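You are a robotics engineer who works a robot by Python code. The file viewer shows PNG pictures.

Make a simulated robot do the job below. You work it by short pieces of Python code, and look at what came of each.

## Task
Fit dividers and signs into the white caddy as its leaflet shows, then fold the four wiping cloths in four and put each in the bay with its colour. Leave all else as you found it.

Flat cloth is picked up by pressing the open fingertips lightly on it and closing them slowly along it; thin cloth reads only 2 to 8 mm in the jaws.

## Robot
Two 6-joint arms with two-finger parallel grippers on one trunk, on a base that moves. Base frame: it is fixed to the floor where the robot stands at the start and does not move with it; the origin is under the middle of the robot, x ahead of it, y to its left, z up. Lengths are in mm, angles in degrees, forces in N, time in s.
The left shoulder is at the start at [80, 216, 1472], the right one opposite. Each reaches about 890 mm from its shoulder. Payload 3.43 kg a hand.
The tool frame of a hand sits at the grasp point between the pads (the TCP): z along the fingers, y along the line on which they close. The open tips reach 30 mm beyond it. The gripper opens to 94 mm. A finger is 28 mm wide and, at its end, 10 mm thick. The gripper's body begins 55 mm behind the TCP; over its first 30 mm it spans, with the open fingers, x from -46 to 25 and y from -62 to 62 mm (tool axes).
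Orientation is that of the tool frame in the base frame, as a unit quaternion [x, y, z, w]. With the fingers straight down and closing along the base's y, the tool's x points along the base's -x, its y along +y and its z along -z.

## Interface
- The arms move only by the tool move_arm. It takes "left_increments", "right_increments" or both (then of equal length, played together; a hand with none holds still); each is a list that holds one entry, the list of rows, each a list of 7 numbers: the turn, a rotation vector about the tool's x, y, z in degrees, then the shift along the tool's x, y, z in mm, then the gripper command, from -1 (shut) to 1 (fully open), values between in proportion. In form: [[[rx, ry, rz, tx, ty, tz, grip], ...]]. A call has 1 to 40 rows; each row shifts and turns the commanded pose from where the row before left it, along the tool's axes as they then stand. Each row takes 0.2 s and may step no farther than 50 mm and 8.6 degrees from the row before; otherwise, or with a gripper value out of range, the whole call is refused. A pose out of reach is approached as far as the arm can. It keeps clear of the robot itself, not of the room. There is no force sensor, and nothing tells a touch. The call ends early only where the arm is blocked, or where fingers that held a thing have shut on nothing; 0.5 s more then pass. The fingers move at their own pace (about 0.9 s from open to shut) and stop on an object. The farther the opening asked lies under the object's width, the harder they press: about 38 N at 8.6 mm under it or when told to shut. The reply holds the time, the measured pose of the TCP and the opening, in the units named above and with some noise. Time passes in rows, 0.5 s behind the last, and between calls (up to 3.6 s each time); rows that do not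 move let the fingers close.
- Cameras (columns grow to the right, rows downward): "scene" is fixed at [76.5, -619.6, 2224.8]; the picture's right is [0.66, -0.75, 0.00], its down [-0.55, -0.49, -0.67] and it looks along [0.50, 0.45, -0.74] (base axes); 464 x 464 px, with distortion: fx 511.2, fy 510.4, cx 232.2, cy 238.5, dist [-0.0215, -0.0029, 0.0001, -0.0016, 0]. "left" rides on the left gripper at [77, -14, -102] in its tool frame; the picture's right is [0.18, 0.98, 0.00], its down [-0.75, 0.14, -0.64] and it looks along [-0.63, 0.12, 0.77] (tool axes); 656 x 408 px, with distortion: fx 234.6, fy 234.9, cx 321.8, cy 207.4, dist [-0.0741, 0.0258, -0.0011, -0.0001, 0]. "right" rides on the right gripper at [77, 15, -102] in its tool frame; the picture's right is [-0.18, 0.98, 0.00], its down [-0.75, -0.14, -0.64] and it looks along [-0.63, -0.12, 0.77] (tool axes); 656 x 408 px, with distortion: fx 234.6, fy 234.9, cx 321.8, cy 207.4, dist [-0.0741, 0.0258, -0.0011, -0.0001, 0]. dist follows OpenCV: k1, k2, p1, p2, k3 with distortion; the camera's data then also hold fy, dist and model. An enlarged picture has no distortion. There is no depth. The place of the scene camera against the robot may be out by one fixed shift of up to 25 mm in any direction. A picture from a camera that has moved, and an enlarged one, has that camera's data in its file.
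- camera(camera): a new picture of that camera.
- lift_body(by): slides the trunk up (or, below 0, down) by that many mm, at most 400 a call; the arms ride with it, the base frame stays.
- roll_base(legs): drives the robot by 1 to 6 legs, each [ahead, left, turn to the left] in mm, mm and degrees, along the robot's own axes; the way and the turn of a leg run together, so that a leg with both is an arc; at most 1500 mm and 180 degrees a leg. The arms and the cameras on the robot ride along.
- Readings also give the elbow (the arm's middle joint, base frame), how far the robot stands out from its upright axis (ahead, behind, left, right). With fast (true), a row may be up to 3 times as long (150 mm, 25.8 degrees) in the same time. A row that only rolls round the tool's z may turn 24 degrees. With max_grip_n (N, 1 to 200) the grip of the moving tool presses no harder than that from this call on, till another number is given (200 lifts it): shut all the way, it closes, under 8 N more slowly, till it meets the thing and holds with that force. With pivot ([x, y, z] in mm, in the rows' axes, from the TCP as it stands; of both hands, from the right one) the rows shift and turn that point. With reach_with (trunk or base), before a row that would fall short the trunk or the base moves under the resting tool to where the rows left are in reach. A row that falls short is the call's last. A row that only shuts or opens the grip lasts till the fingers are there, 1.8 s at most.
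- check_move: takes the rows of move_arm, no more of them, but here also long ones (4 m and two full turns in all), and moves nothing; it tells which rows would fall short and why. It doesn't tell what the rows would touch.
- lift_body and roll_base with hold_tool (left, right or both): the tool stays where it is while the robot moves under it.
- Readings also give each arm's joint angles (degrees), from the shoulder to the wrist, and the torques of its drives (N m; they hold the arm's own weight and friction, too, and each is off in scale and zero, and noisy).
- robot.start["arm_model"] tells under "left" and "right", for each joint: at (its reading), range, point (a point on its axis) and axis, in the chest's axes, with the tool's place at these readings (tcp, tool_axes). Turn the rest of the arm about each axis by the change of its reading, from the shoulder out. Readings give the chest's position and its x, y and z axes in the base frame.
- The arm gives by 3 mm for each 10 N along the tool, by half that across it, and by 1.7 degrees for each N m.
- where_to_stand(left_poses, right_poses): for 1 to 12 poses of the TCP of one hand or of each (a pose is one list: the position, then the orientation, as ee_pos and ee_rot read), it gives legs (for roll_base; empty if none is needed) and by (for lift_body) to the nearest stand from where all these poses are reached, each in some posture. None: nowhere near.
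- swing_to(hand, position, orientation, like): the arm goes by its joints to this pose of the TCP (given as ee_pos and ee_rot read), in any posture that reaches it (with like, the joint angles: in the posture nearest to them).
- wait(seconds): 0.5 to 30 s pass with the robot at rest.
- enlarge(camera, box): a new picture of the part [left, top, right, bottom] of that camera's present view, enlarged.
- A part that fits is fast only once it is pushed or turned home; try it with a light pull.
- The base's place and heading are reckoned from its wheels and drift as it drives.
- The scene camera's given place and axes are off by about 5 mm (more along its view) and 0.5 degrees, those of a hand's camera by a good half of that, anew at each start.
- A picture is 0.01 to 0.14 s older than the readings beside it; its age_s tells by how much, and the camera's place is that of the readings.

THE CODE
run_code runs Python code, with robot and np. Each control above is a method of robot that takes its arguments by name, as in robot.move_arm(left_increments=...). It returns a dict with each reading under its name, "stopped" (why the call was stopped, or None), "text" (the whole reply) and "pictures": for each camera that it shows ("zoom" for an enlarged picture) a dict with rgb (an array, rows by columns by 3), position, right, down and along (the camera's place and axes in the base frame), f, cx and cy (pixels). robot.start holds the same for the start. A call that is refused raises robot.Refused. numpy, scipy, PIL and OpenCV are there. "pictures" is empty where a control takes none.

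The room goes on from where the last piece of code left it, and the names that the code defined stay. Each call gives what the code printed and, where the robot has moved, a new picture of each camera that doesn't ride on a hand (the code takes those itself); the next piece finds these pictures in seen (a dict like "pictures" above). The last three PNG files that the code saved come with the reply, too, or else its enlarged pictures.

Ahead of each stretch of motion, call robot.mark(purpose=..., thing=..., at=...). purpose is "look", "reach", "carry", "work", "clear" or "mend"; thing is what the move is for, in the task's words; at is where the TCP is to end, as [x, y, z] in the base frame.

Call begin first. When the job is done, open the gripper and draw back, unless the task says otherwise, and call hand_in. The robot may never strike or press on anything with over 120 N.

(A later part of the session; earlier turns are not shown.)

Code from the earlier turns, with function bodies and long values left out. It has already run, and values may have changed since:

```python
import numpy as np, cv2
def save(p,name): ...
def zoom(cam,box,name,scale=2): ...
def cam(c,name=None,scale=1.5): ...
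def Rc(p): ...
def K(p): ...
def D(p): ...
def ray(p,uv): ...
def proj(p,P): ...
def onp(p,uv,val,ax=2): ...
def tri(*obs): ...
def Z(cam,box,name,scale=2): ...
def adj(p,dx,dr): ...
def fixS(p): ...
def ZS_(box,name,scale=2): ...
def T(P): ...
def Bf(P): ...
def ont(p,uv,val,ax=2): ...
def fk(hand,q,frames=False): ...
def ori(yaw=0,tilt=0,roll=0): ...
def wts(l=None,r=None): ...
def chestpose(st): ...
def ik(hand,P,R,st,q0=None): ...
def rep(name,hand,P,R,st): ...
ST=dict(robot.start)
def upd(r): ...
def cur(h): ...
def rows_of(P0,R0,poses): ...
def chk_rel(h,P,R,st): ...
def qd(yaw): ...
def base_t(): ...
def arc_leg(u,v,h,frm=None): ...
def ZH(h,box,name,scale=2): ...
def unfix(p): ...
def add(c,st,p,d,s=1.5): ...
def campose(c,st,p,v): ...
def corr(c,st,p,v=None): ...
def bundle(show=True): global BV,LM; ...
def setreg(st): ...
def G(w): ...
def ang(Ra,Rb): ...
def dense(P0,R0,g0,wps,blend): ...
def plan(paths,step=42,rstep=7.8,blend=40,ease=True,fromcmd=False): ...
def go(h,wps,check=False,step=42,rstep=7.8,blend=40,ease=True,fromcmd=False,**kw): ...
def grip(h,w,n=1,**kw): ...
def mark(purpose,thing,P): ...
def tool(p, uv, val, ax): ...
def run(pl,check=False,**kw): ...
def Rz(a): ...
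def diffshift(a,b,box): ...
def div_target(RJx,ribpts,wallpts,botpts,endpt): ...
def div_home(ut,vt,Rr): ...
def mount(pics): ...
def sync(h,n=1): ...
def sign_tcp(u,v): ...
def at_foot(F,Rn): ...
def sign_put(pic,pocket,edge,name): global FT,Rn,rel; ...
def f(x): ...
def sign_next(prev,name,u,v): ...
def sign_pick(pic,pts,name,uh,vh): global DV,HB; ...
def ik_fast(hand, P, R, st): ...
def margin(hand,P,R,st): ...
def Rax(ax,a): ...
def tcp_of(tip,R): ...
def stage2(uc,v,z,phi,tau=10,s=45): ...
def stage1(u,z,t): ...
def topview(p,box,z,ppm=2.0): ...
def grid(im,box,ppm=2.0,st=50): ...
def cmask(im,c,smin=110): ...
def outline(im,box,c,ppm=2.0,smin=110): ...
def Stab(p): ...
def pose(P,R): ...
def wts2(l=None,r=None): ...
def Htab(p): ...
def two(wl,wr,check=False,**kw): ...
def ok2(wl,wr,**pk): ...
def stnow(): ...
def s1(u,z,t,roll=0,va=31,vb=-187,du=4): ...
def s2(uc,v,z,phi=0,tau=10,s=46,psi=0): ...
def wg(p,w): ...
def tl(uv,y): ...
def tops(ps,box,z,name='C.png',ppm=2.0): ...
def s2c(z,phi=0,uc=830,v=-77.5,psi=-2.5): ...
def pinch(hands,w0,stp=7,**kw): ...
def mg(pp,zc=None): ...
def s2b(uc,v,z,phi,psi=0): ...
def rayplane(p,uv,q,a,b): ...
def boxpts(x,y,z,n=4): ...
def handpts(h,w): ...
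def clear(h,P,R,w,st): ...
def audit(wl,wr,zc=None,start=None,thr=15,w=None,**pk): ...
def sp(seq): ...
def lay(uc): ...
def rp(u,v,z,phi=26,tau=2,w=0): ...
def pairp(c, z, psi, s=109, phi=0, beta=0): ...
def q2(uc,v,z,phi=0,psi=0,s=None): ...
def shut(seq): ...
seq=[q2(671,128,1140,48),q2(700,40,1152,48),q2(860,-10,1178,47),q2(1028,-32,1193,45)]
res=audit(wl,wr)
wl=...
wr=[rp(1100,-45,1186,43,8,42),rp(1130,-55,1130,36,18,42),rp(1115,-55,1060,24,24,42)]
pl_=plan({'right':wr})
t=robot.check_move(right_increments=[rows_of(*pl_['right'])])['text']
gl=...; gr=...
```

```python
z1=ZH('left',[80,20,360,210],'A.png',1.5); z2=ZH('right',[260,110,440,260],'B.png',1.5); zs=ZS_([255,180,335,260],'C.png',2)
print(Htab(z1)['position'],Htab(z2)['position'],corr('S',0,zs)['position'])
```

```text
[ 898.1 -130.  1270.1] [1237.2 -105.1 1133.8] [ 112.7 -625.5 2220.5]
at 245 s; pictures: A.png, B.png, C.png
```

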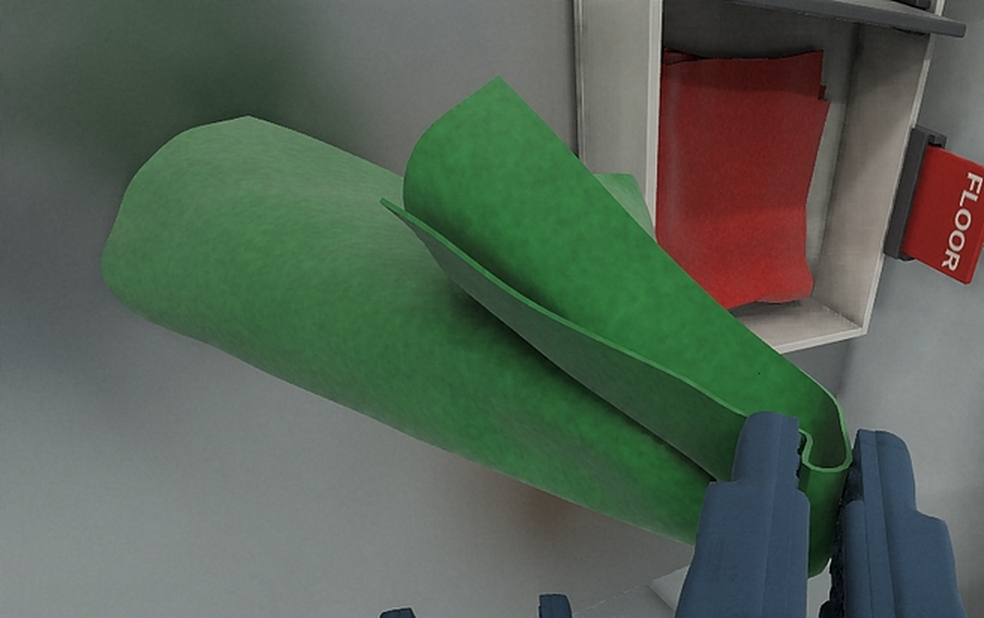

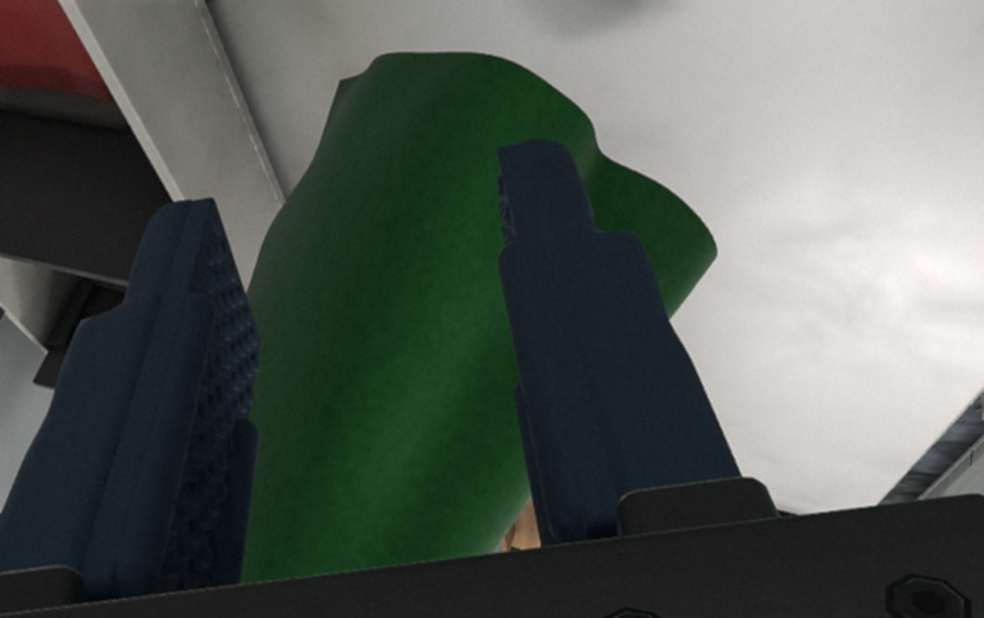

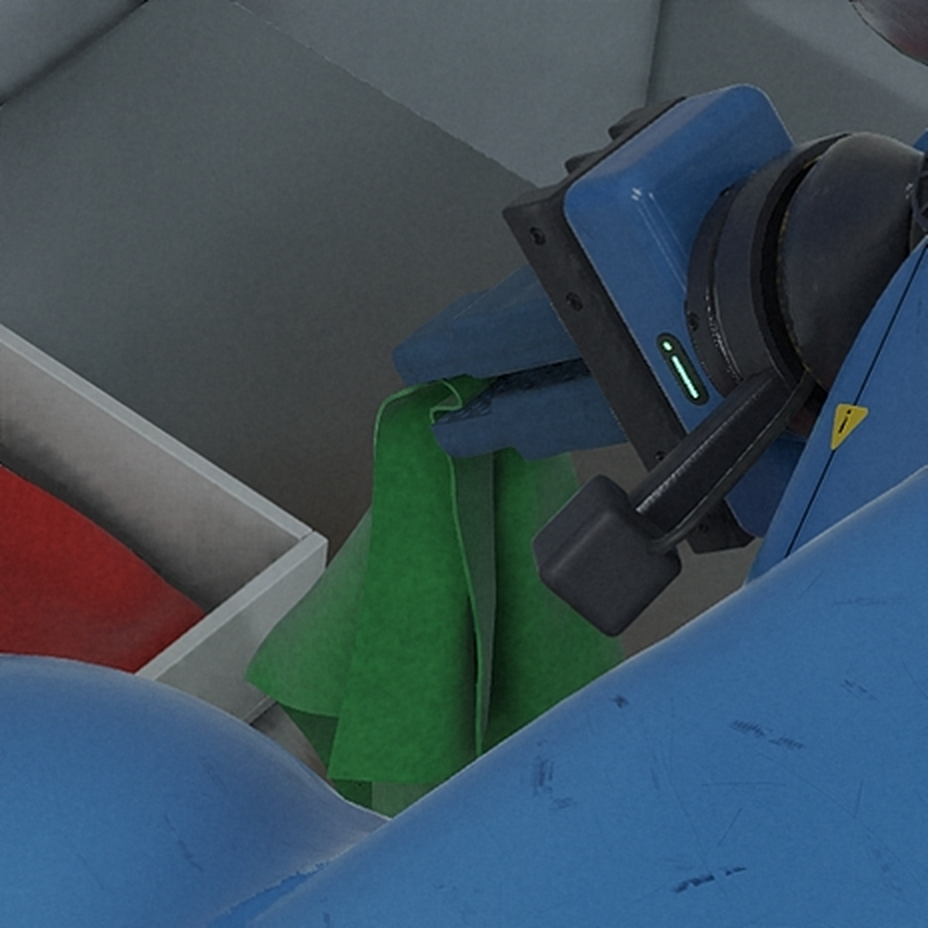

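```python
L=Htab(z1);Rr=Htab(z2);S_=corr('S',0,zs)
Lc=cur('left'); A=Lc[0]+Lc[1]@[-12,0,28]; print('apex',A)
def onsph(p,uv,r,far=True):
    o,d=ray(p,uv); b=d@(o-A); c=(o-A)@(o-A)-r*r; D_=b*b-c
    if D_<0: return np.full(3,np.nan)
    return o+d*(-b+(1 if far else -1)*np.sqrt(D_))
print('O corner far',tri((L,(500,77)),(S_,(328,778))))
print('lobe',tri((L,(635,175)),(S_,(247,678))))
for uv in [(248,116),(180,135),(130,190),(102,270),(635,175),(600,175)]:
    print('L',uv,[onsph(L,uv,r) for r in (230,245,262)])
for uv in [(340,80),(380,55),(470,53),(520,68),(560,95),(597,150),(660,180),(716,250)]:
    print('R',uv,[onsph(Rr,uv,r) for r in (230,245,262)])
print(tri((L,(102,270)),(Rr,(716,250))), tri((L,(248,116)),(Rr,(716,250))))
```

```text
apex [ 994.2  -31.8 1191.7]
O corner far (array([ 936.7,  -38.6, 1081.5]), [0.3, 0.3])
lobe (array([ 963.1,    9.6, 1062.1]), [0.3, 0.3])
L (248, 116) [array([974.2, -62.6, 964.6]), array([978.1, -59.1, 948.7]), array([982.5, -55.1, 931. ])]
L (180, 135) [array([978.5, -81.6, 967.7]), array([982.8, -79. , 951.6]), array([987.6, -76.2, 933.6])]
L (130, 190) [array([991.3, -98.5, 971.6]), array([996.3, -96.9, 955.5]), array([1001.9,  -95. ,  937.5])]
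L (102, 270) [array([1010.2, -112.9,  977.1]), array([1016.2, -112. ,  961.2]), array([1023. , -111. ,  943.6])]
L (635, 175) [array([988.2,  63.5, 982.4]), array([992.1,  72. , 969.8]), array([996.6,  81.6, 955.5])]
L (600, 175) [array([989.5,  50.6, 977. ]), array([993.5,  58.6, 964. ]), array([998.1,  67.6, 949.3])]
R (340, 80) [array([1051. ,   -3.1,  970.7]), array([1030.5,    8.1,  952.7]), array([1010.5,   19.1,  935.2])]
R (380, 55) [array([1064.9,  -18. ,  973.3]), array([1043. ,   -7. ,  952.9]), array([1022.3,    3.5,  933.6])]
R (470, 53) [array([1071.5,  -42.7,  975.4]), array([1047.8,  -33.8,  952.6]), array([1025.9,  -25.5,  931.7])]
R (520, 68) [array([1068.8,  -54.7,  975.3]), array([1044.4,  -47.4,  952.4]), array([1022. ,  -40.7,  931.3])]
R (560, 95) [array([1059.7,  -63.7,  973.6]), array([1035.5,  -58.1,  951.6]), array([1012.9,  -52.8,  931.2])]
R (597, 150) [array([1036.9,  -72.5,  969.4]), array([1013.6,  -68.7,  950.3]), array([991.2, -65. , 931.8])]
R (660, 180) [array([1032.7,  -89.7,  972.5]), array([1008.9,  -87.9,  953.7]), array([986. , -86.2, 935.5])]
R (716, 250) [array([1010.4, -107.4,  975.1]), array([ 987.2, -107.6,  958.8]), array([ 964.2, -107.9,  942.8])]
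(array([1010.8, -110.1,  975.2]), [2.7, 2.7]) (array([977.8, -84.9, 958.7]), [23.4, 23.4])
at 245 s; pictures: none, as the robot has not moved
```

```python
def lp(u,v,z,phi=0,tau=0,psi=0,w=0):
    R=Rz(psi)@Rax([1,0,0],phi)@ori(-90,tau); return (tcp_of([u,v,z],R),R,G(w))
wl=[lp(965,-48,1158,43,4),lp(890,-68,1088,33,4),lp(800,-80,1005,20,4)]
Rc_=cur('right'); wr=[rp(1118,-52,1058,23,22,42),rp(1108,-45,1045,17,15,42),rp(1085,-30,1020,10,8,42)]
res=audit(wl,wr)
if not res and ok2(wl,wr,step=22):
    mark('mend','green cloth (trail it onto the table)',wl[-1][0])
    two(wl,wr,step=22)
    sync('left');sync('right')
    gl=ZH('left',[0,0,656,408],'A.png',1.5); gr=ZH('right',[0,0,656,408],'B.png',1.5)
    tops([gl,gr],(760,-240,1100,100),902,'C.png',1.8)
```

```text
joint margin 4 hand gap 84 {}
13 every row is in reach
t=247.8 left n=13 at [ 797.94  -89.8  1033.29] err [0.03 0.44 0.17] rot [-0.06 -0.06 -0.37] w 10.0 chest 1491.8
t=247.8 right n=13 at [1089.15  -34.71 1049.99] err [-0.03  0.45  0.74] rot [ 0.28 -0.03  0.21] w 41.4 chest 1491.8
at 248 s; pictures: scene, A.png, B.png, C.png
```

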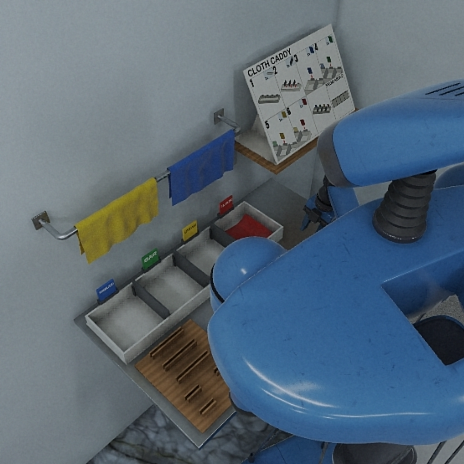

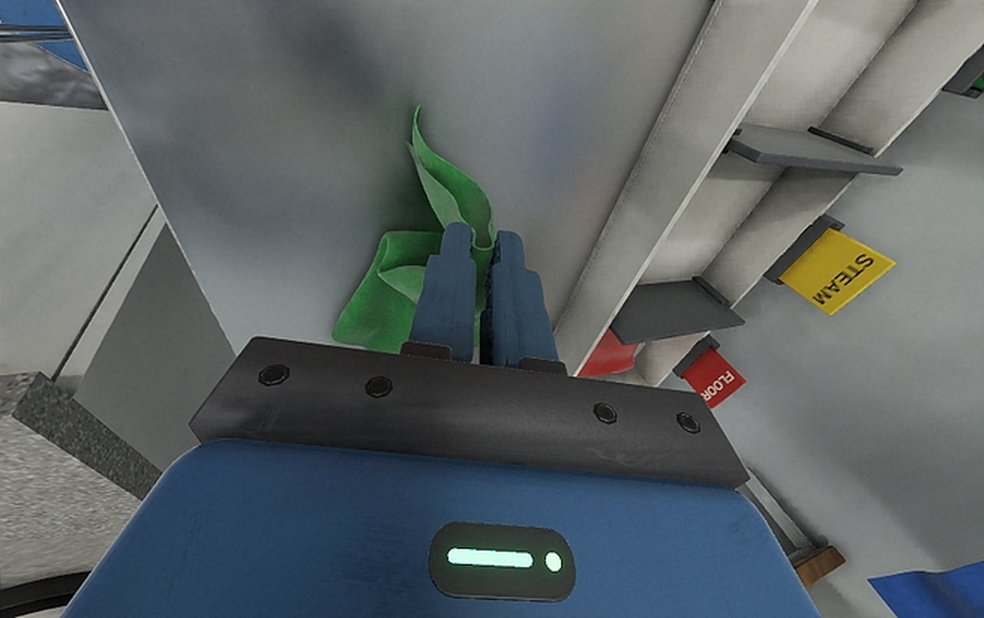

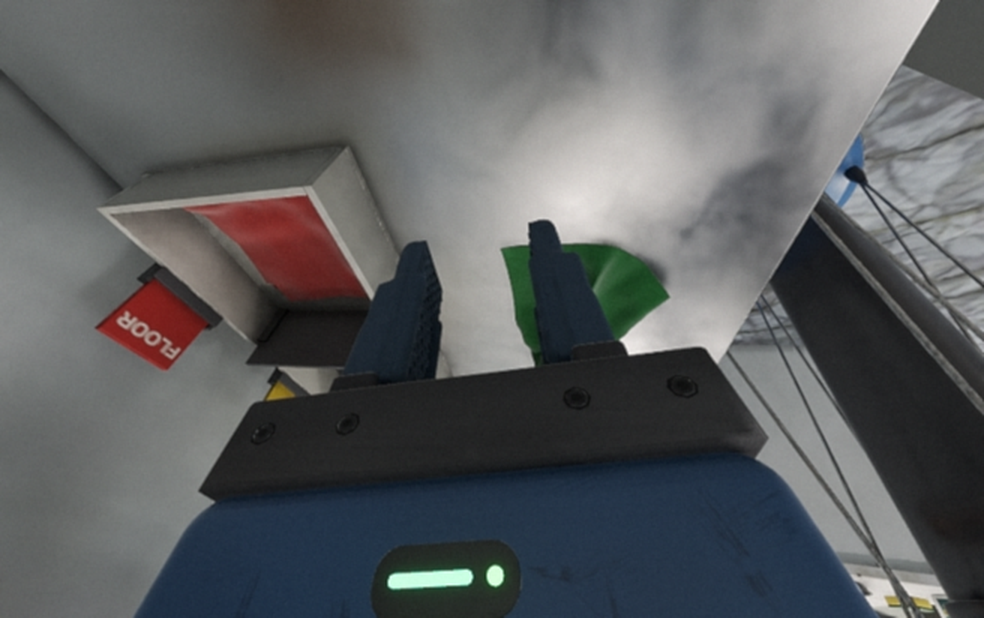

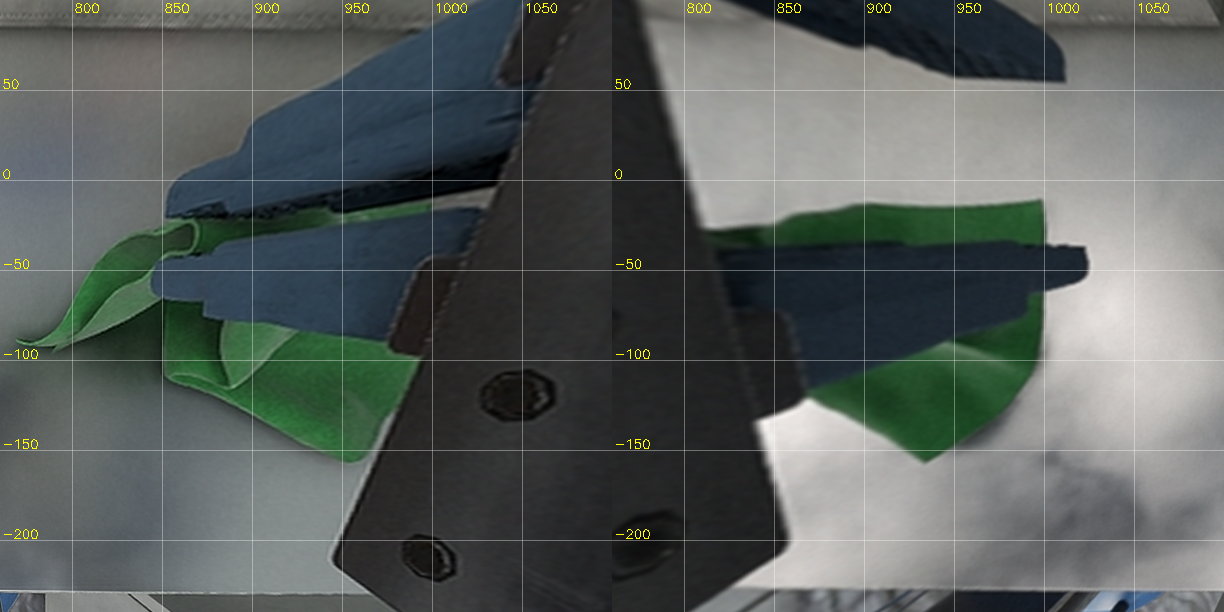

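```python
z2=ZH('right',[315,140,465,255],'B.png',1.5); z1=ZH('left',[210,130,340,245],'A.png',1.5)
R_=Htab(z2); print(onp(Htab(gr),(501,248),902))
```

```text
[999.  -11.7 902. ]
at 248 s; pictures: B.png, A.png
```

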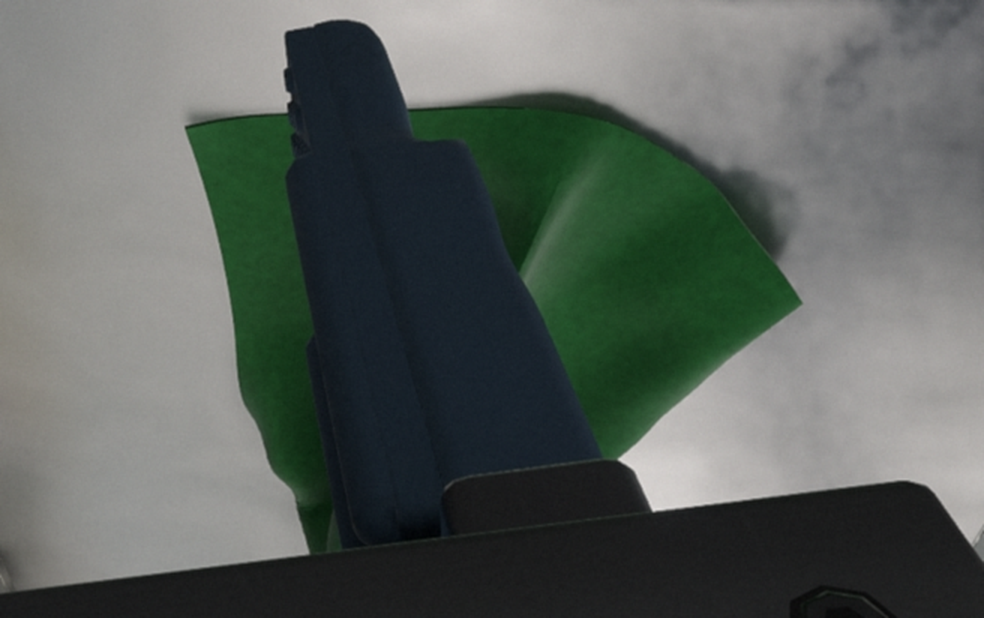

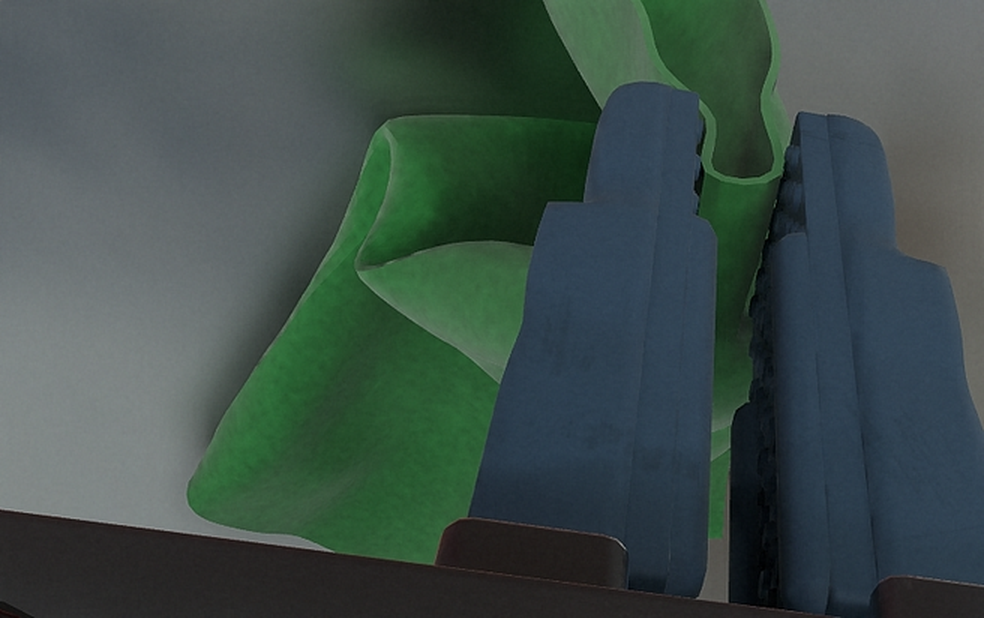

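```python
st=(*base_t(),ST['chest position'][2])
for v in (-120,-160):
    print(v,[(ph,ta,round(margin('right',*rp(1010,v,1155,ph,ta)[:2],st))) for ph in (35,45,55) for ta in (0,-15)],[(ph,ta,round(margin('left',*lp(805,v,1065,ph,ta)[:2],st))) for ph in (25,35,45) for ta in (0,15)])
wr=[rp(1010,-36,965,3,3,36),rp(979,-38,935,0,0,35),rp(979,-38,909,0,0,35)]
Lc=cur('left'); wl=[(Lc[0],Lc[1],-1.)]*3
res=audit(wl,wr)
assert all(k[1]=='table' for k in res)
mark('mend','green cloth (pinch the far corner)',rp(979,-38,899,0,0,35)[0])
go('right',wr,step=34,blend=25)
z2=ZH('right',[200,80,480,260],'B.png',1.5)
tops([z2],(900,-140,1060,30),902,'C.png',3)
```

```text
-120 [(35, 0, 3), (35, -15, 1), (45, 0, 2), (45, -15, -1), (55, 0, 3), (55, -15, 0)] [(25, 0, 0), (25, 15, 16), (35, 0, 5), (35, 15, 17), (45, 0, 10), (45, 15, 20)]
-160 [(35, 0, -2), (35, -15, -5), (45, 0, -3), (45, -15, -6), (55, 0, -1), (55, -15, -4)] [(25, 0, -2), (25, 15, 13), (35, 0, 2), (35, 15, 17), (45, 0, 5), (45, 15, 20)]
joint margin 7 hand gap 69 {('right', 'table'): (9, 3.0)}
t=249.6 right n=6 at [979.73 -37.37 938.69] err [ 0.73  0.63 -0.31] rot [-0.11 -0.    0.03] w 35.5 chest 1491.8
at 250 s; pictures: scene, B.png, C.png
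```

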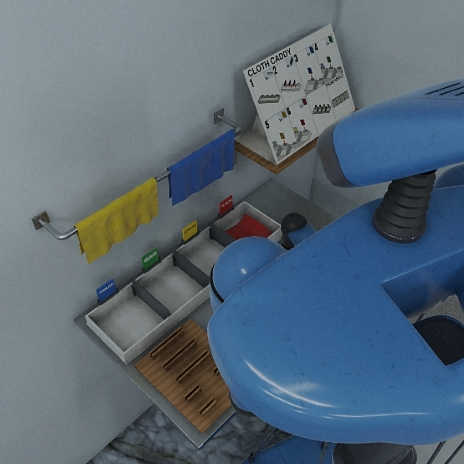

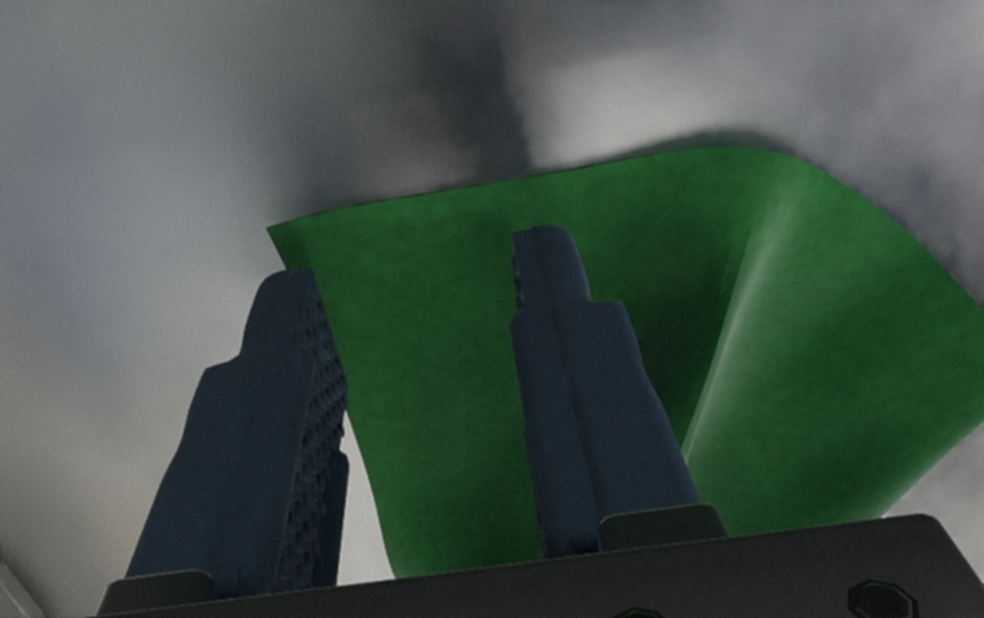

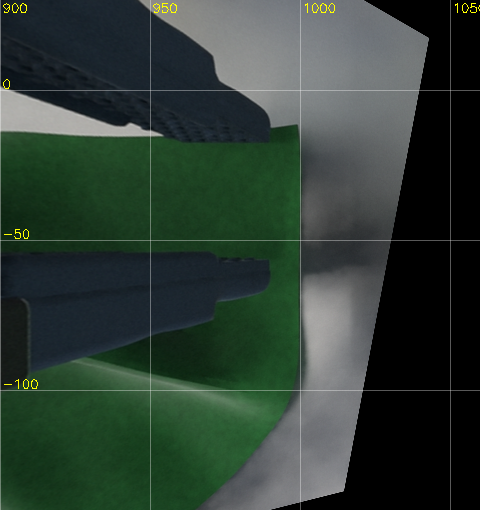

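```python
go('right',[rp(979,-41,899,0,0,35)],step=5.5,fromcmd=True)
pinch(['right'],35,max_grip_n=25)
z2=ZH('right',[200,80,480,260],'B.png',1.5)
```

```text
t=250.8 right n=3 at [979.25 -39.5  931.69] err [0.25 1.5  2.69] rot [ 0.35 -0.11  0.03] w 34.4 chest 1491.8
t=252.9 right w 2.2 [979.3 -40.  931.7] None
at 253 s; pictures: scene, B.png
```

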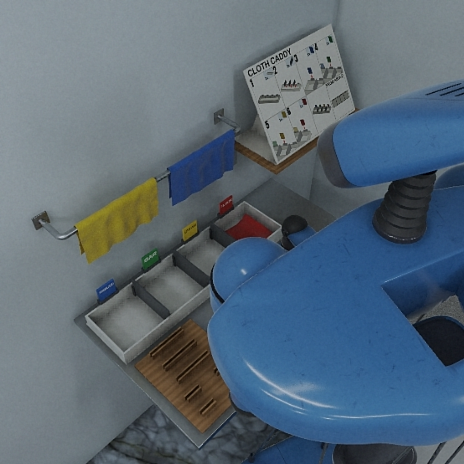

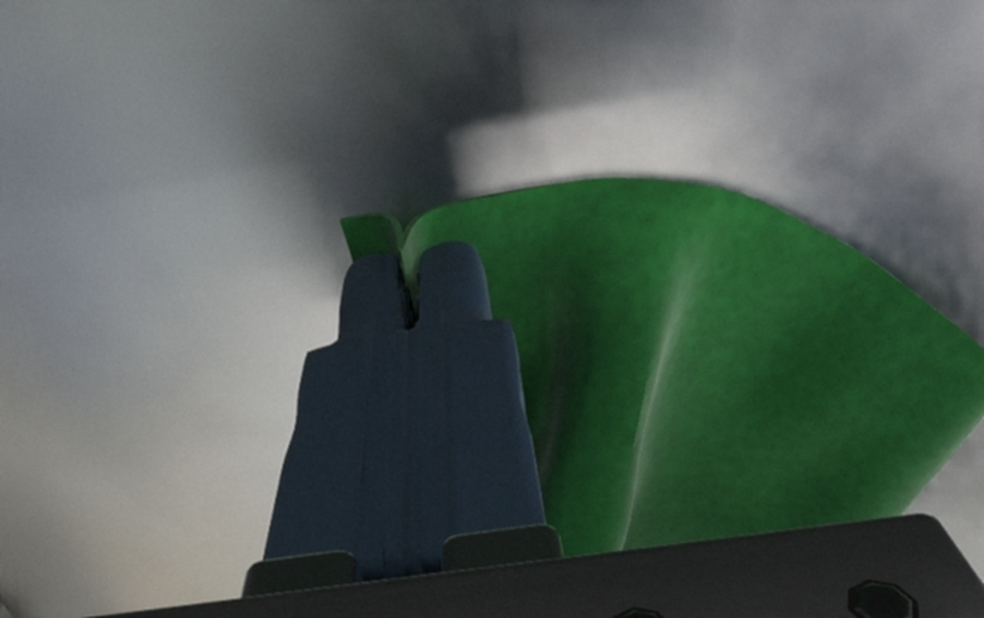

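```python
print([(u,v,ph,round(margin('right',*rp(u,v,1150,ph,4)[:2],st))) for u in (1030,1070) for v in (-130,-160) for ph in (38,48)])
wr=[rp(990,-55,960,6,0),rp(1030,-100,1060,24,3),rp(1060,-140,1150,42,4)]
wl=[lp(802,-85,1012,21,6),lp(825,-105,1035,24,10),lp(856,-125,1062,28,14)]
for a,b in zip(wl,wr): print(np.linalg.norm((a[0]+30*a[1][:,2])-(b[0]+30*b[1][:,2])))
res=audit(wl,wr)
if all(k[1]=='table' for k in res) and ok2(wl,wr,step=26):
    mark('mend','green cloth (hang it out flat)',wr[-1][0])
    two(wl,wr,step=26)
    gl=ZH('left',[0,0,656,408],'A.png',1.5); gr=ZH('right',[0,0,656,408],'B.png',1.5)
```

```text
[(1030, -130, 38, 5), (1030, -130, 48, 5), (1030, -160, 38, 2), (1030, -160, 48, 2), (1070, -130, 38, 7), (1070, -130, 48, 9), (1070, -160, 38, 5), (1070, -160, 48, 7)]
197.35247654894025
206.579282601136
222.6768959726177
joint margin 7 hand gap 69 {('right', 'table'): (2, 0.0)}
12 every row is in reach
t=255.7 left n=12 at [ 848.75 -138.09 1087.29] err [ 0.01  0.57 -0.41] rot [0.11 0.04 0.12] w 10.0 chest 1491.8
t=255.7 right n=12 at [1061.58 -159.73 1170.19] err [-0.51  0.29 -2.05] rot [-0.36  0.15 -0.17] w 2.6 chest 1491.8
at 256 s; pictures: scene, A.png, B.png
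```

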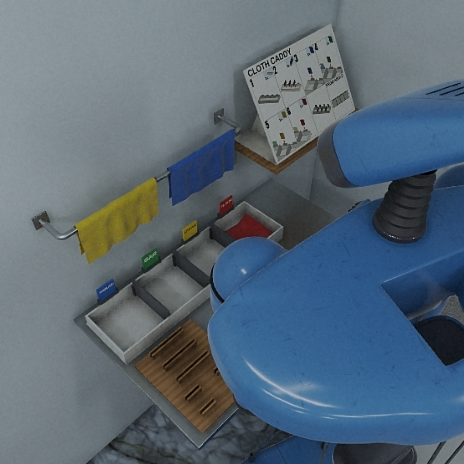

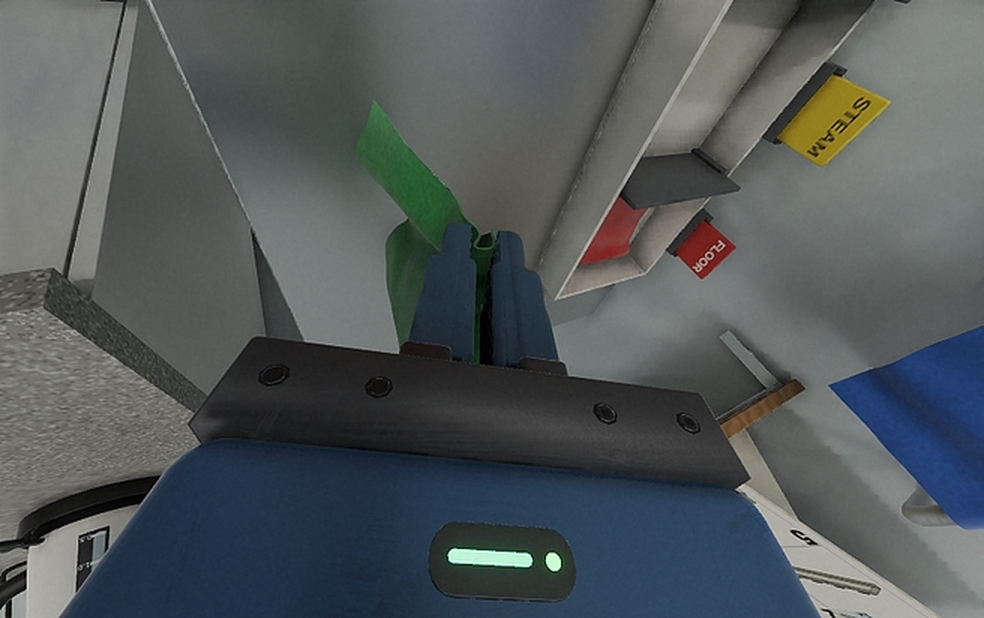

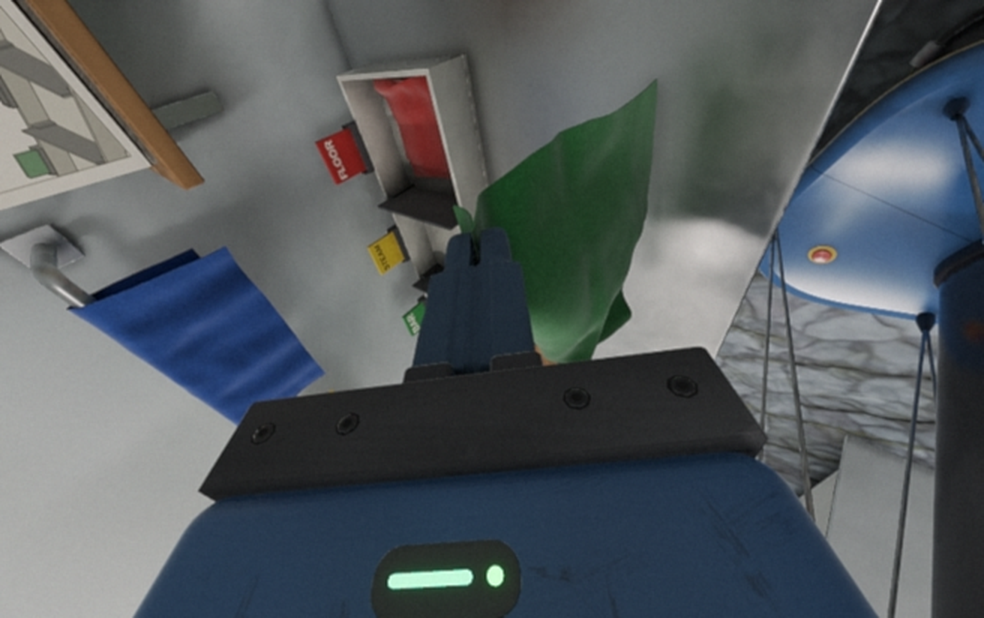

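```python
wr=[rp(1062,-112,1122,38,4),rp(1066,-45,1058,28,2),rp(1070,18,980,14,0),rp(1072,60,912,4,0)]
wl=[lp(857,-112,1045,26,13),lp(858,-85,1005,20,10),lp(860,-58,960,12,6),lp(862,-40,925,4,2)]
for a,b in zip(wl,wr): print(np.linalg.norm((a[0]+30*a[1][:,2])-(b[0]+30*b[1][:,2])))
res=audit(wl,wr)
if all(k[1] in('table','front','floor') and v[0]>=5 for k,v in res.items()) and ok2(wl,wr,step=22):
    mark('mend','green cloth (lay it out)',wr[-1][0])
    two(wl,wr,step=22)
    sync('left');sync('right')
    gl=ZH('left',[0,0,656,408],'A.png',1.5); gr=ZH('right',[0,0,656,408],'B.png',1.5)
    tops([gl,gr],(800,-240,1140,100),902,'C.png',1.8)
```

```text
218.98401768165638
218.34147567514518
224.22310318073826
232.95707759155977
joint margin 7 hand gap 73 {('right', 'front'): (7, 4.0), ('right', 'endR'): (10, 4.0), ('right', 'table'): (11, 4.0), ('right', 'floor'): (14, 4.0)}
at 256 s; pictures: none, as the robot has not moved
```

```python
if ok2(wl,wr,step=22):
    mark('mend','green cloth (lay it out)',wr[-1][0])
    two(wl,wr,step=22)
    sync('left');sync('right')
    gl=ZH('left',[0,0,656,408],'A.png',1.5); gr=ZH('right',[0,0,656,408],'B.png',1.5)
    tops([gl,gr],(800,-240,1140,100),902,'C.png',1.8)
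```

```text
16 every row is in reach
t=262.2 left n=16 at [861.62 -42.08 954.69] err [ 0.67  0.01 -0.22] rot [-0.05 -0.08  0.21] w 9.6 chest 1491.8
t=262.2 right n=16 at [1072.92   58.56  941.89] err [ 0.92  0.66 -0.03] rot [0.35 0.22 0.27] w 2.6 chest 1491.8
at 262 s; pictures: scene, A.png, B.png, C.png
```

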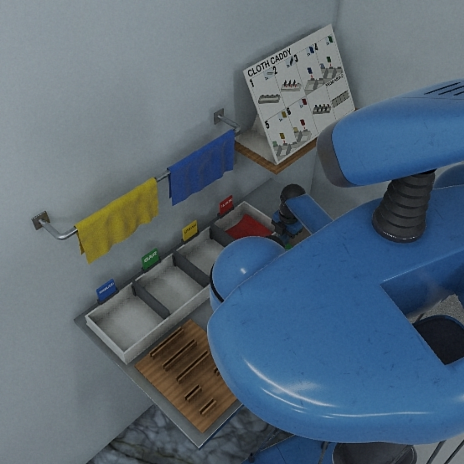

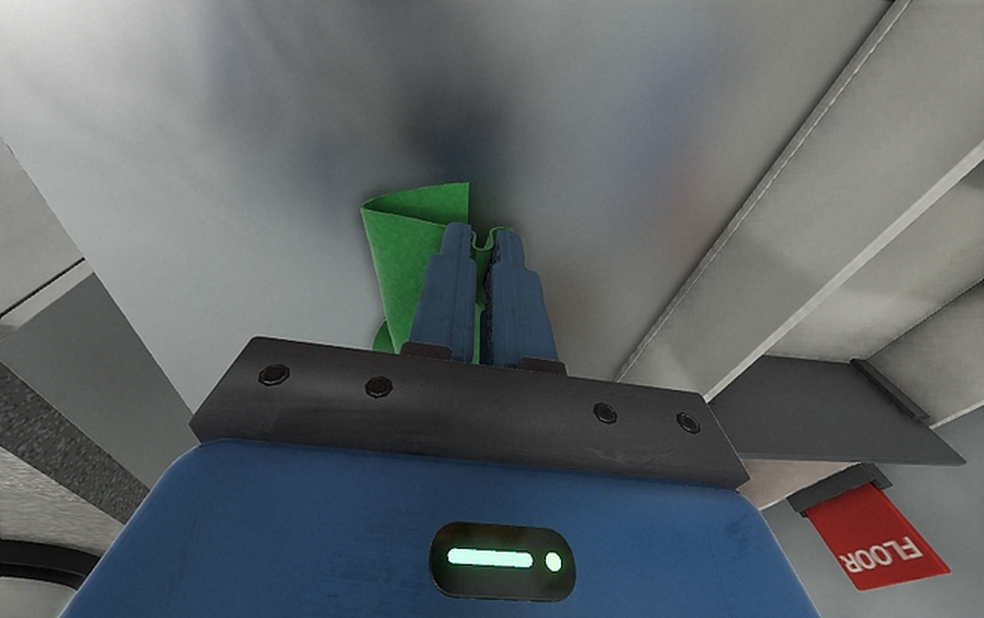

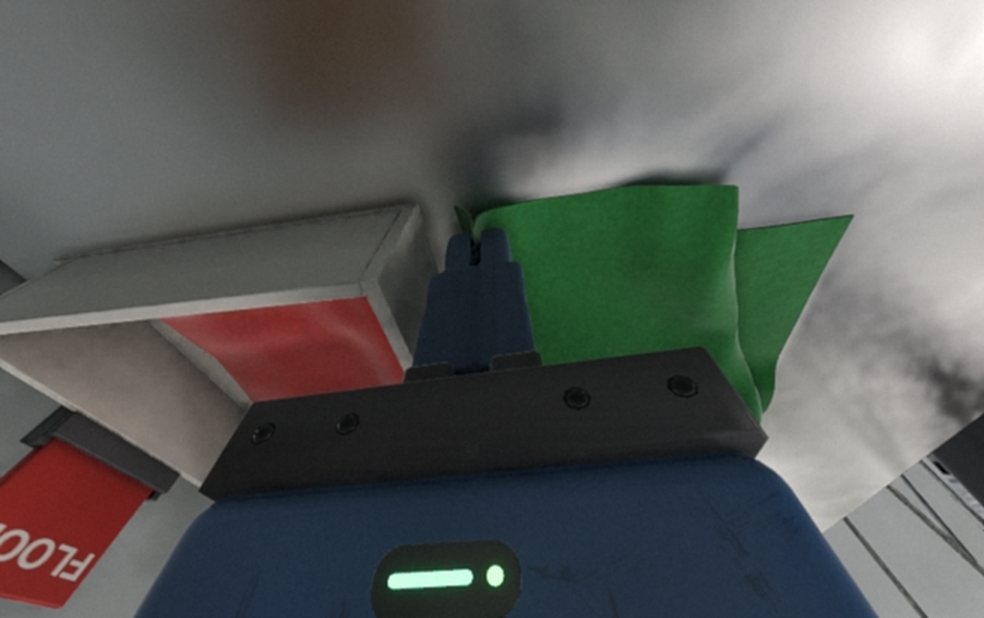

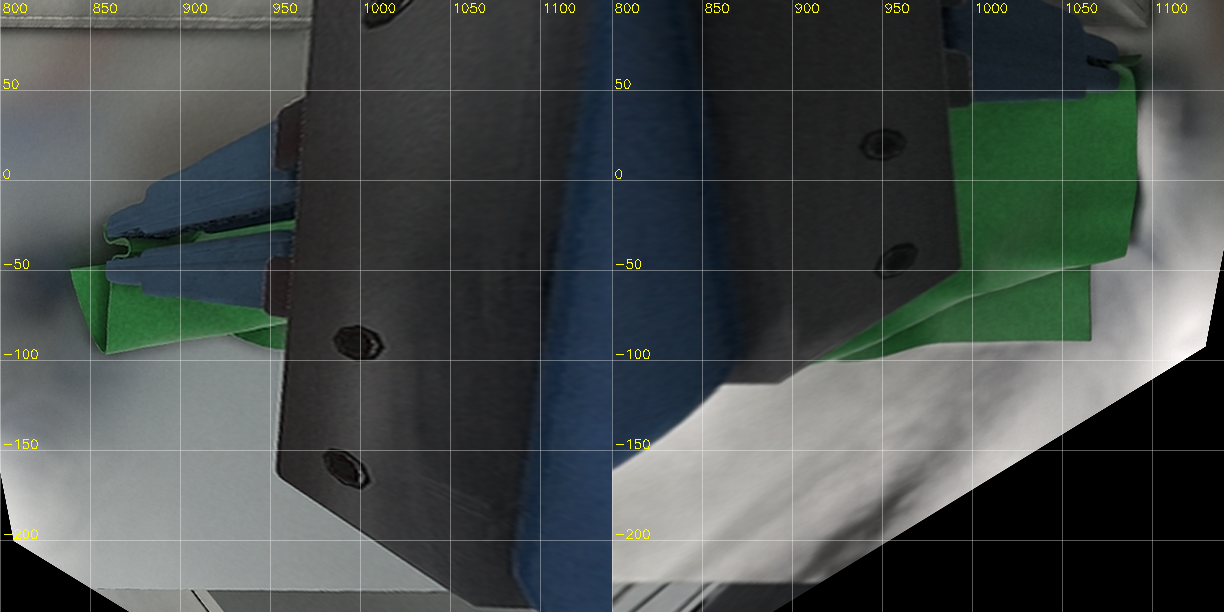

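```python
wr=[rp(1071,55,950,4,0,26),rp(1055,-40,950,2,0,8),rp(1046,-76,925,0,0,4),rp(1046,-76,908,0,0,4)]
Lc=cur('left'); wl=[(Lc[0],Lc[1],-1.)]*4
res=audit(wl,wr)
mark('mend','green cloth (stroke out the pleat)',rp(1046,-164,899.5)[0])
grip('right',24)
go('right',wr,step=34,blend=25)
z2=ZH('right',[0,0,656,408],'B.png',1.5)
tops([z2],(900,-200,1140,100),902,'C.png',2)
```

```text
joint margin 15 hand gap 73 {('right', 'table'): (8, 4.0), ('right', 'front'): (6, 0.0), ('right', 'endR'): (9, 0.0), ('right', 'floor'): (13, 0.0)}
t=262.9 right w 24.4 [1072.7   57.8  941.3] None
t=264.8 right n=7 at [1045.73  -75.55  937.69] err [-0.27  0.45 -0.31] rot [ 0.33  0.35 -0.42] w 4.8 chest 1491.8
at 265 s; pictures: scene, B.png, C.png
```

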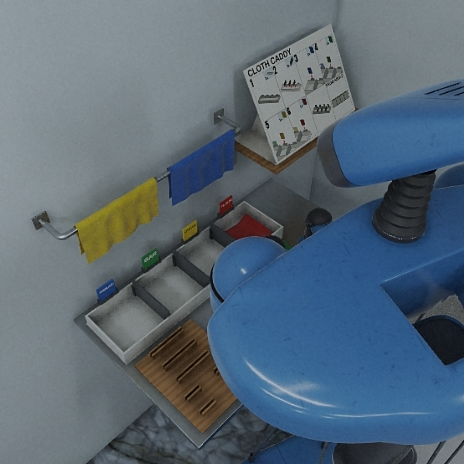

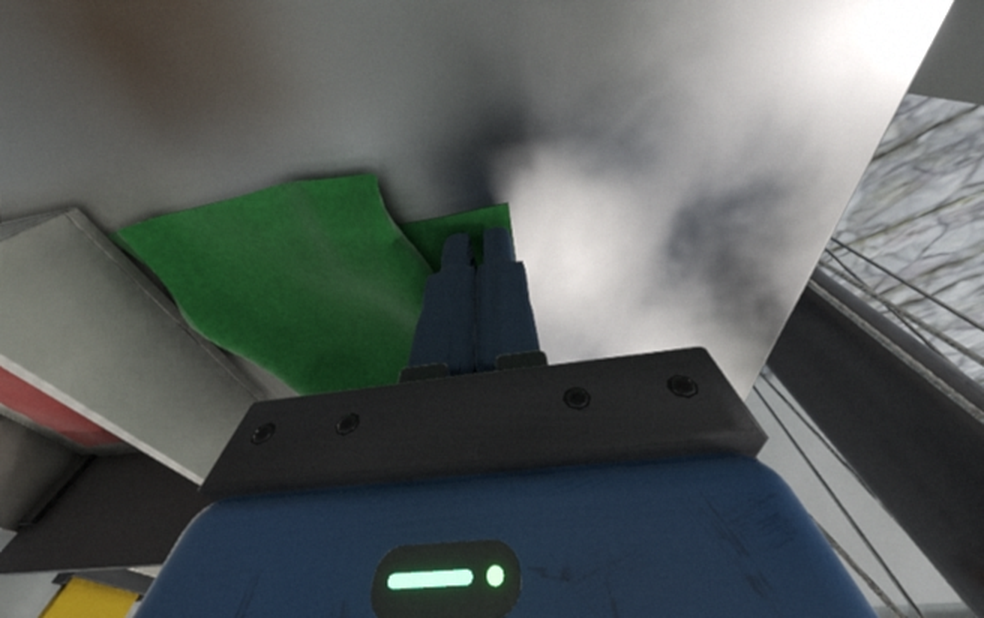

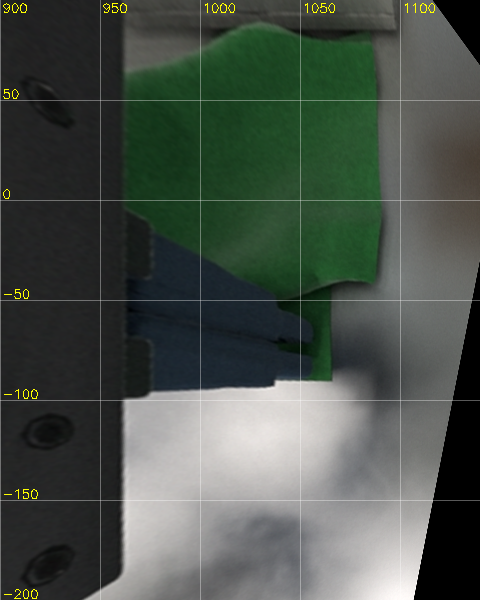

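```python
go('right',[rp(1046,-77,899.6,0,0,4)],step=5.5,fromcmd=True)
go('right',[rp(1058,-177,899.6,0,0,4)],step=18,fromcmd=True)
mark('mend','green cloth (pinch the middle of the hem)',rp(1062,-62,950)[0])
go('right',[rp(1058,-177,935,0,0,8),rp(1062,-62,960,0,0,42)],step=34,blend=25,fromcmd=True)
sync('right')
gl=ZH('left',[0,0,656,408],'A.png',1.5); gr=ZH('right',[0,0,656,408],'B.png',1.5)
tops([gl,gr],(800,-240,1140,100),902,'C.png',1.8)
```

```text
t=266.3 right n=3 at [1045.53  -75.46  931.69] err [-0.47  1.54  2.09] rot [ 0.12 -0.11 -0.42] w 3.7 chest 1491.8
t=268.1 right n=7 at [1056.58 -175.02  931.69] err [-1.42  1.98  2.09] rot [ 0.35 -0.11 -0.42] w 3.7 chest 1491.8
t=269.8 right n=6 at [1061.78  -60.89  990.19] err [-0.22  1.11  0.19] rot [ 0.22  0.35 -0.42] w 42.2 chest 1491.8
at 270 s; pictures: scene, A.png, B.png, C.png
```

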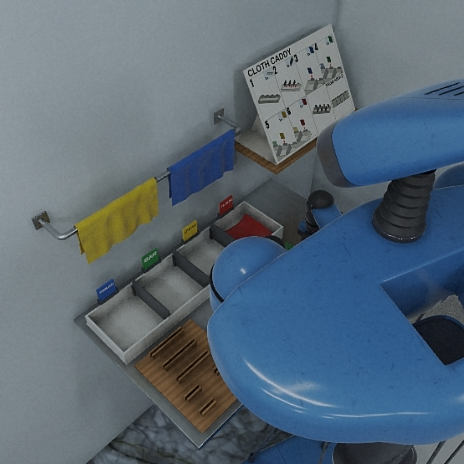

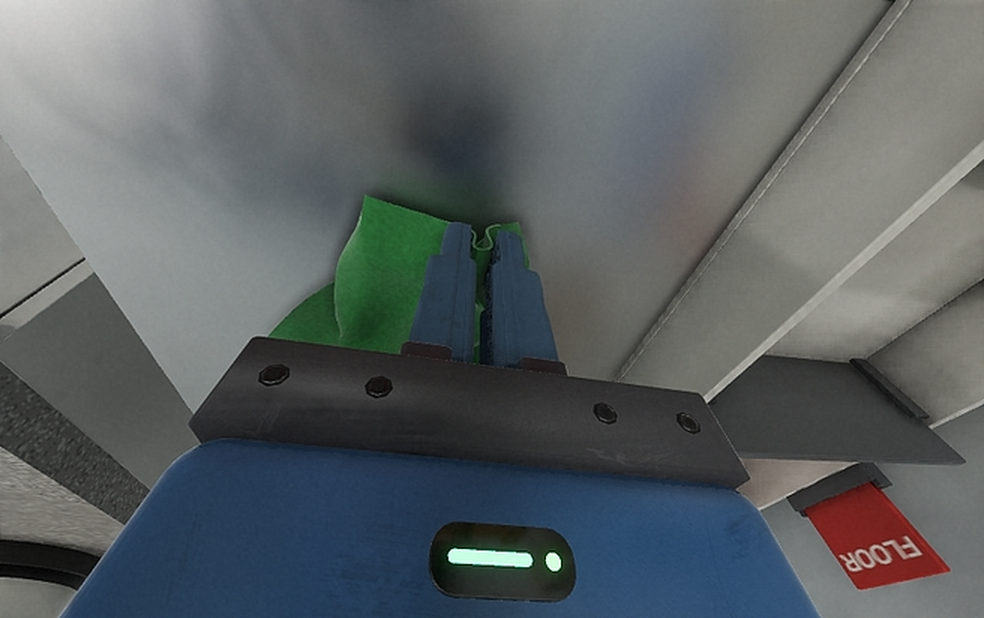

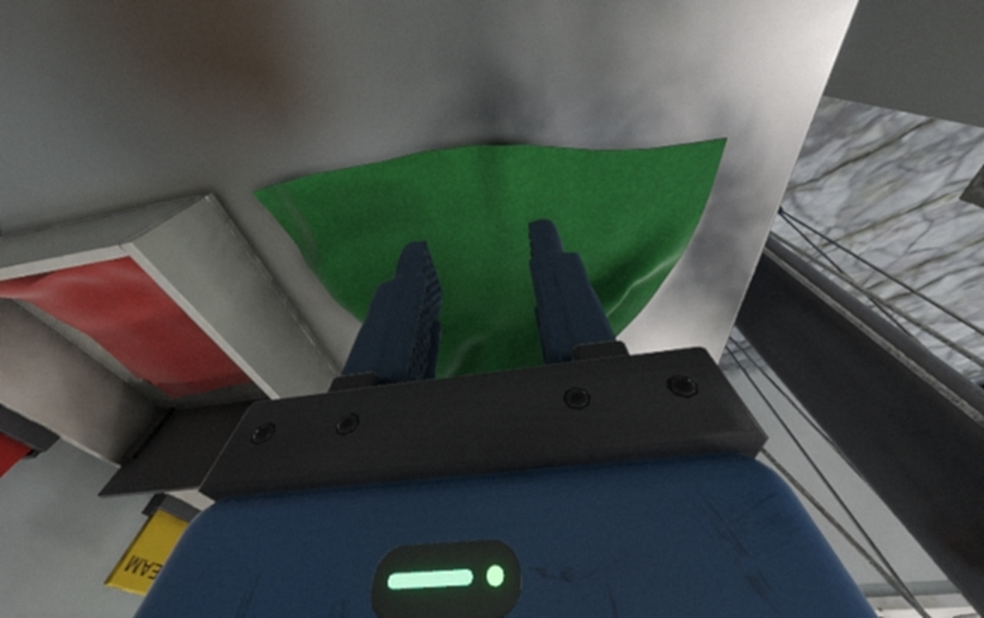

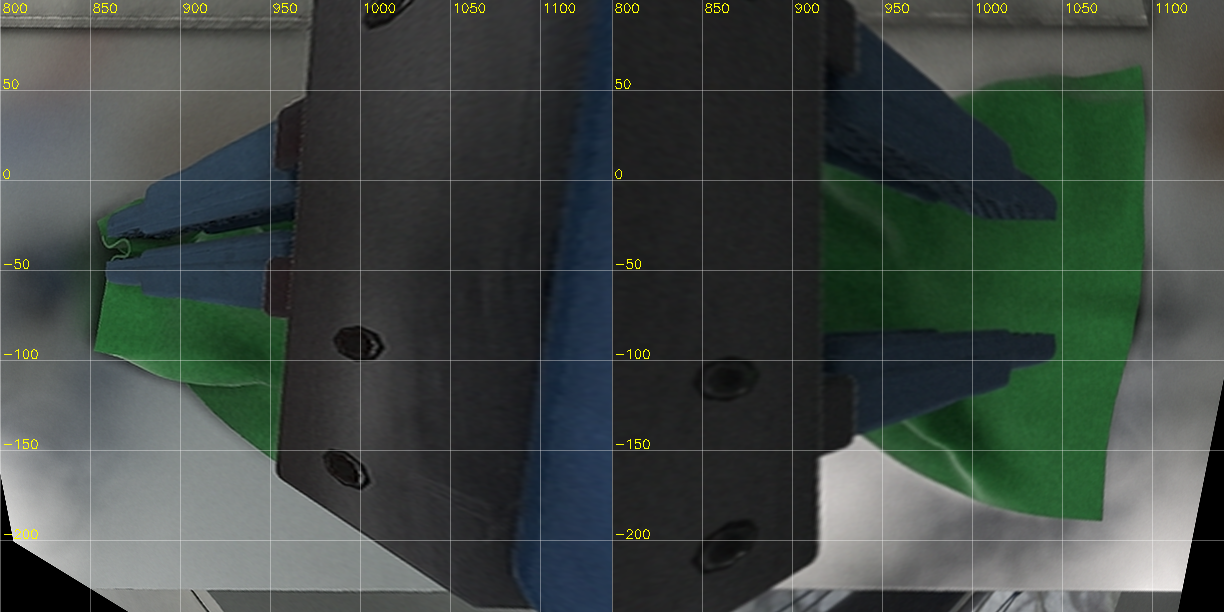

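```python
def rq(u,v,z,psi=0,phi=0,tau=0,w=0):
    R=Rz(psi)@Rax([1,0,0],phi)@ori(90,tau); return (tcp_of([u,v,z],R),R,G(w))
go('right',[rq(1071,-62,935,-5,w=42),rq(1071,-62,909,-5,w=42)],step=30)
go('right',[rq(1071,-62,899,-5,w=42)],step=5.5,fromcmd=True)
pinch(['right'],42,max_grip_n=25)
gr=ZH('right',[0,0,656,408],'B.png',1.5)
```

```text
t=270.8 right n=3 at [1071.99  -62.55  938.29] err [ 0.99 -0.55 -0.71] rot [ 0.23 -0.12  0.33] w 42.2 chest 1491.8
t=271.7 right n=3 at [1071.88  -62.46  931.69] err [ 0.88 -0.46  2.69] rot [ 0.22 -0.35  0.33] w 42.2 chest 1491.9
t=279.8 right w 2.6 [1072.   -62.2  931.7] None
at 280 s; pictures: scene, B.png
```

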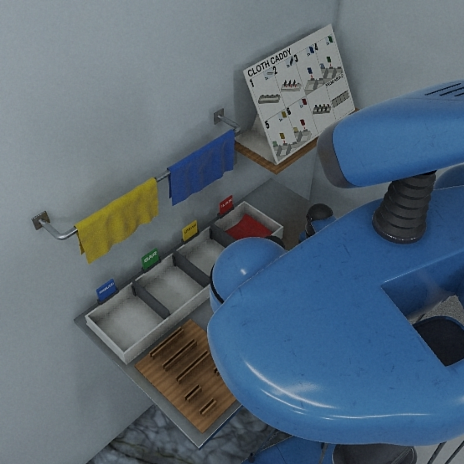

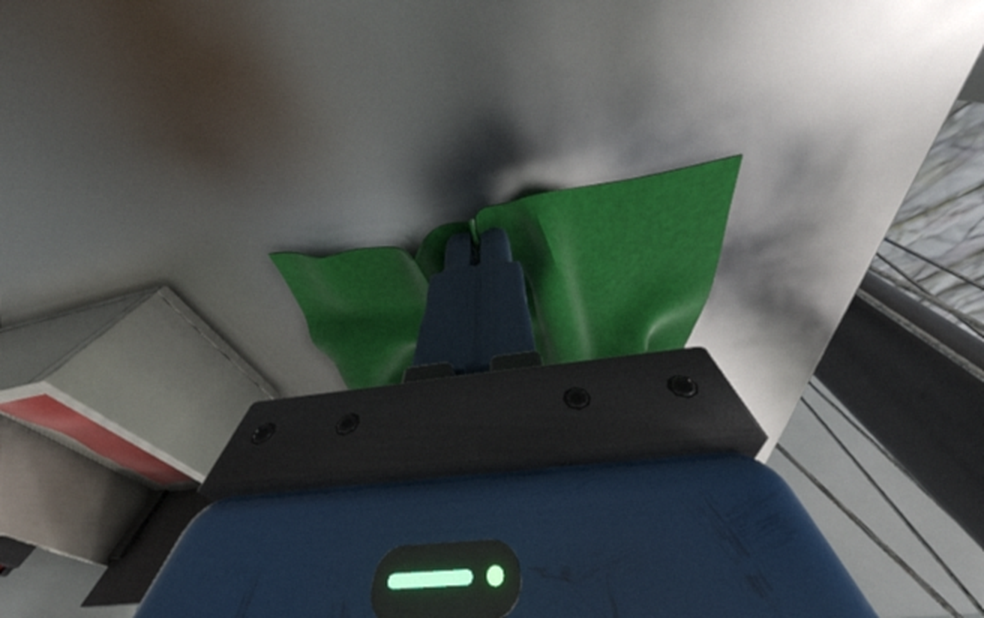

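```python
z2=ZH('right',[250,110,400,210],'B.png',1.5)
tops([gr],(940,-220,1140,100),902,'C.png',2)
```

```text
at 280 s; pictures: B.png, C.png
```

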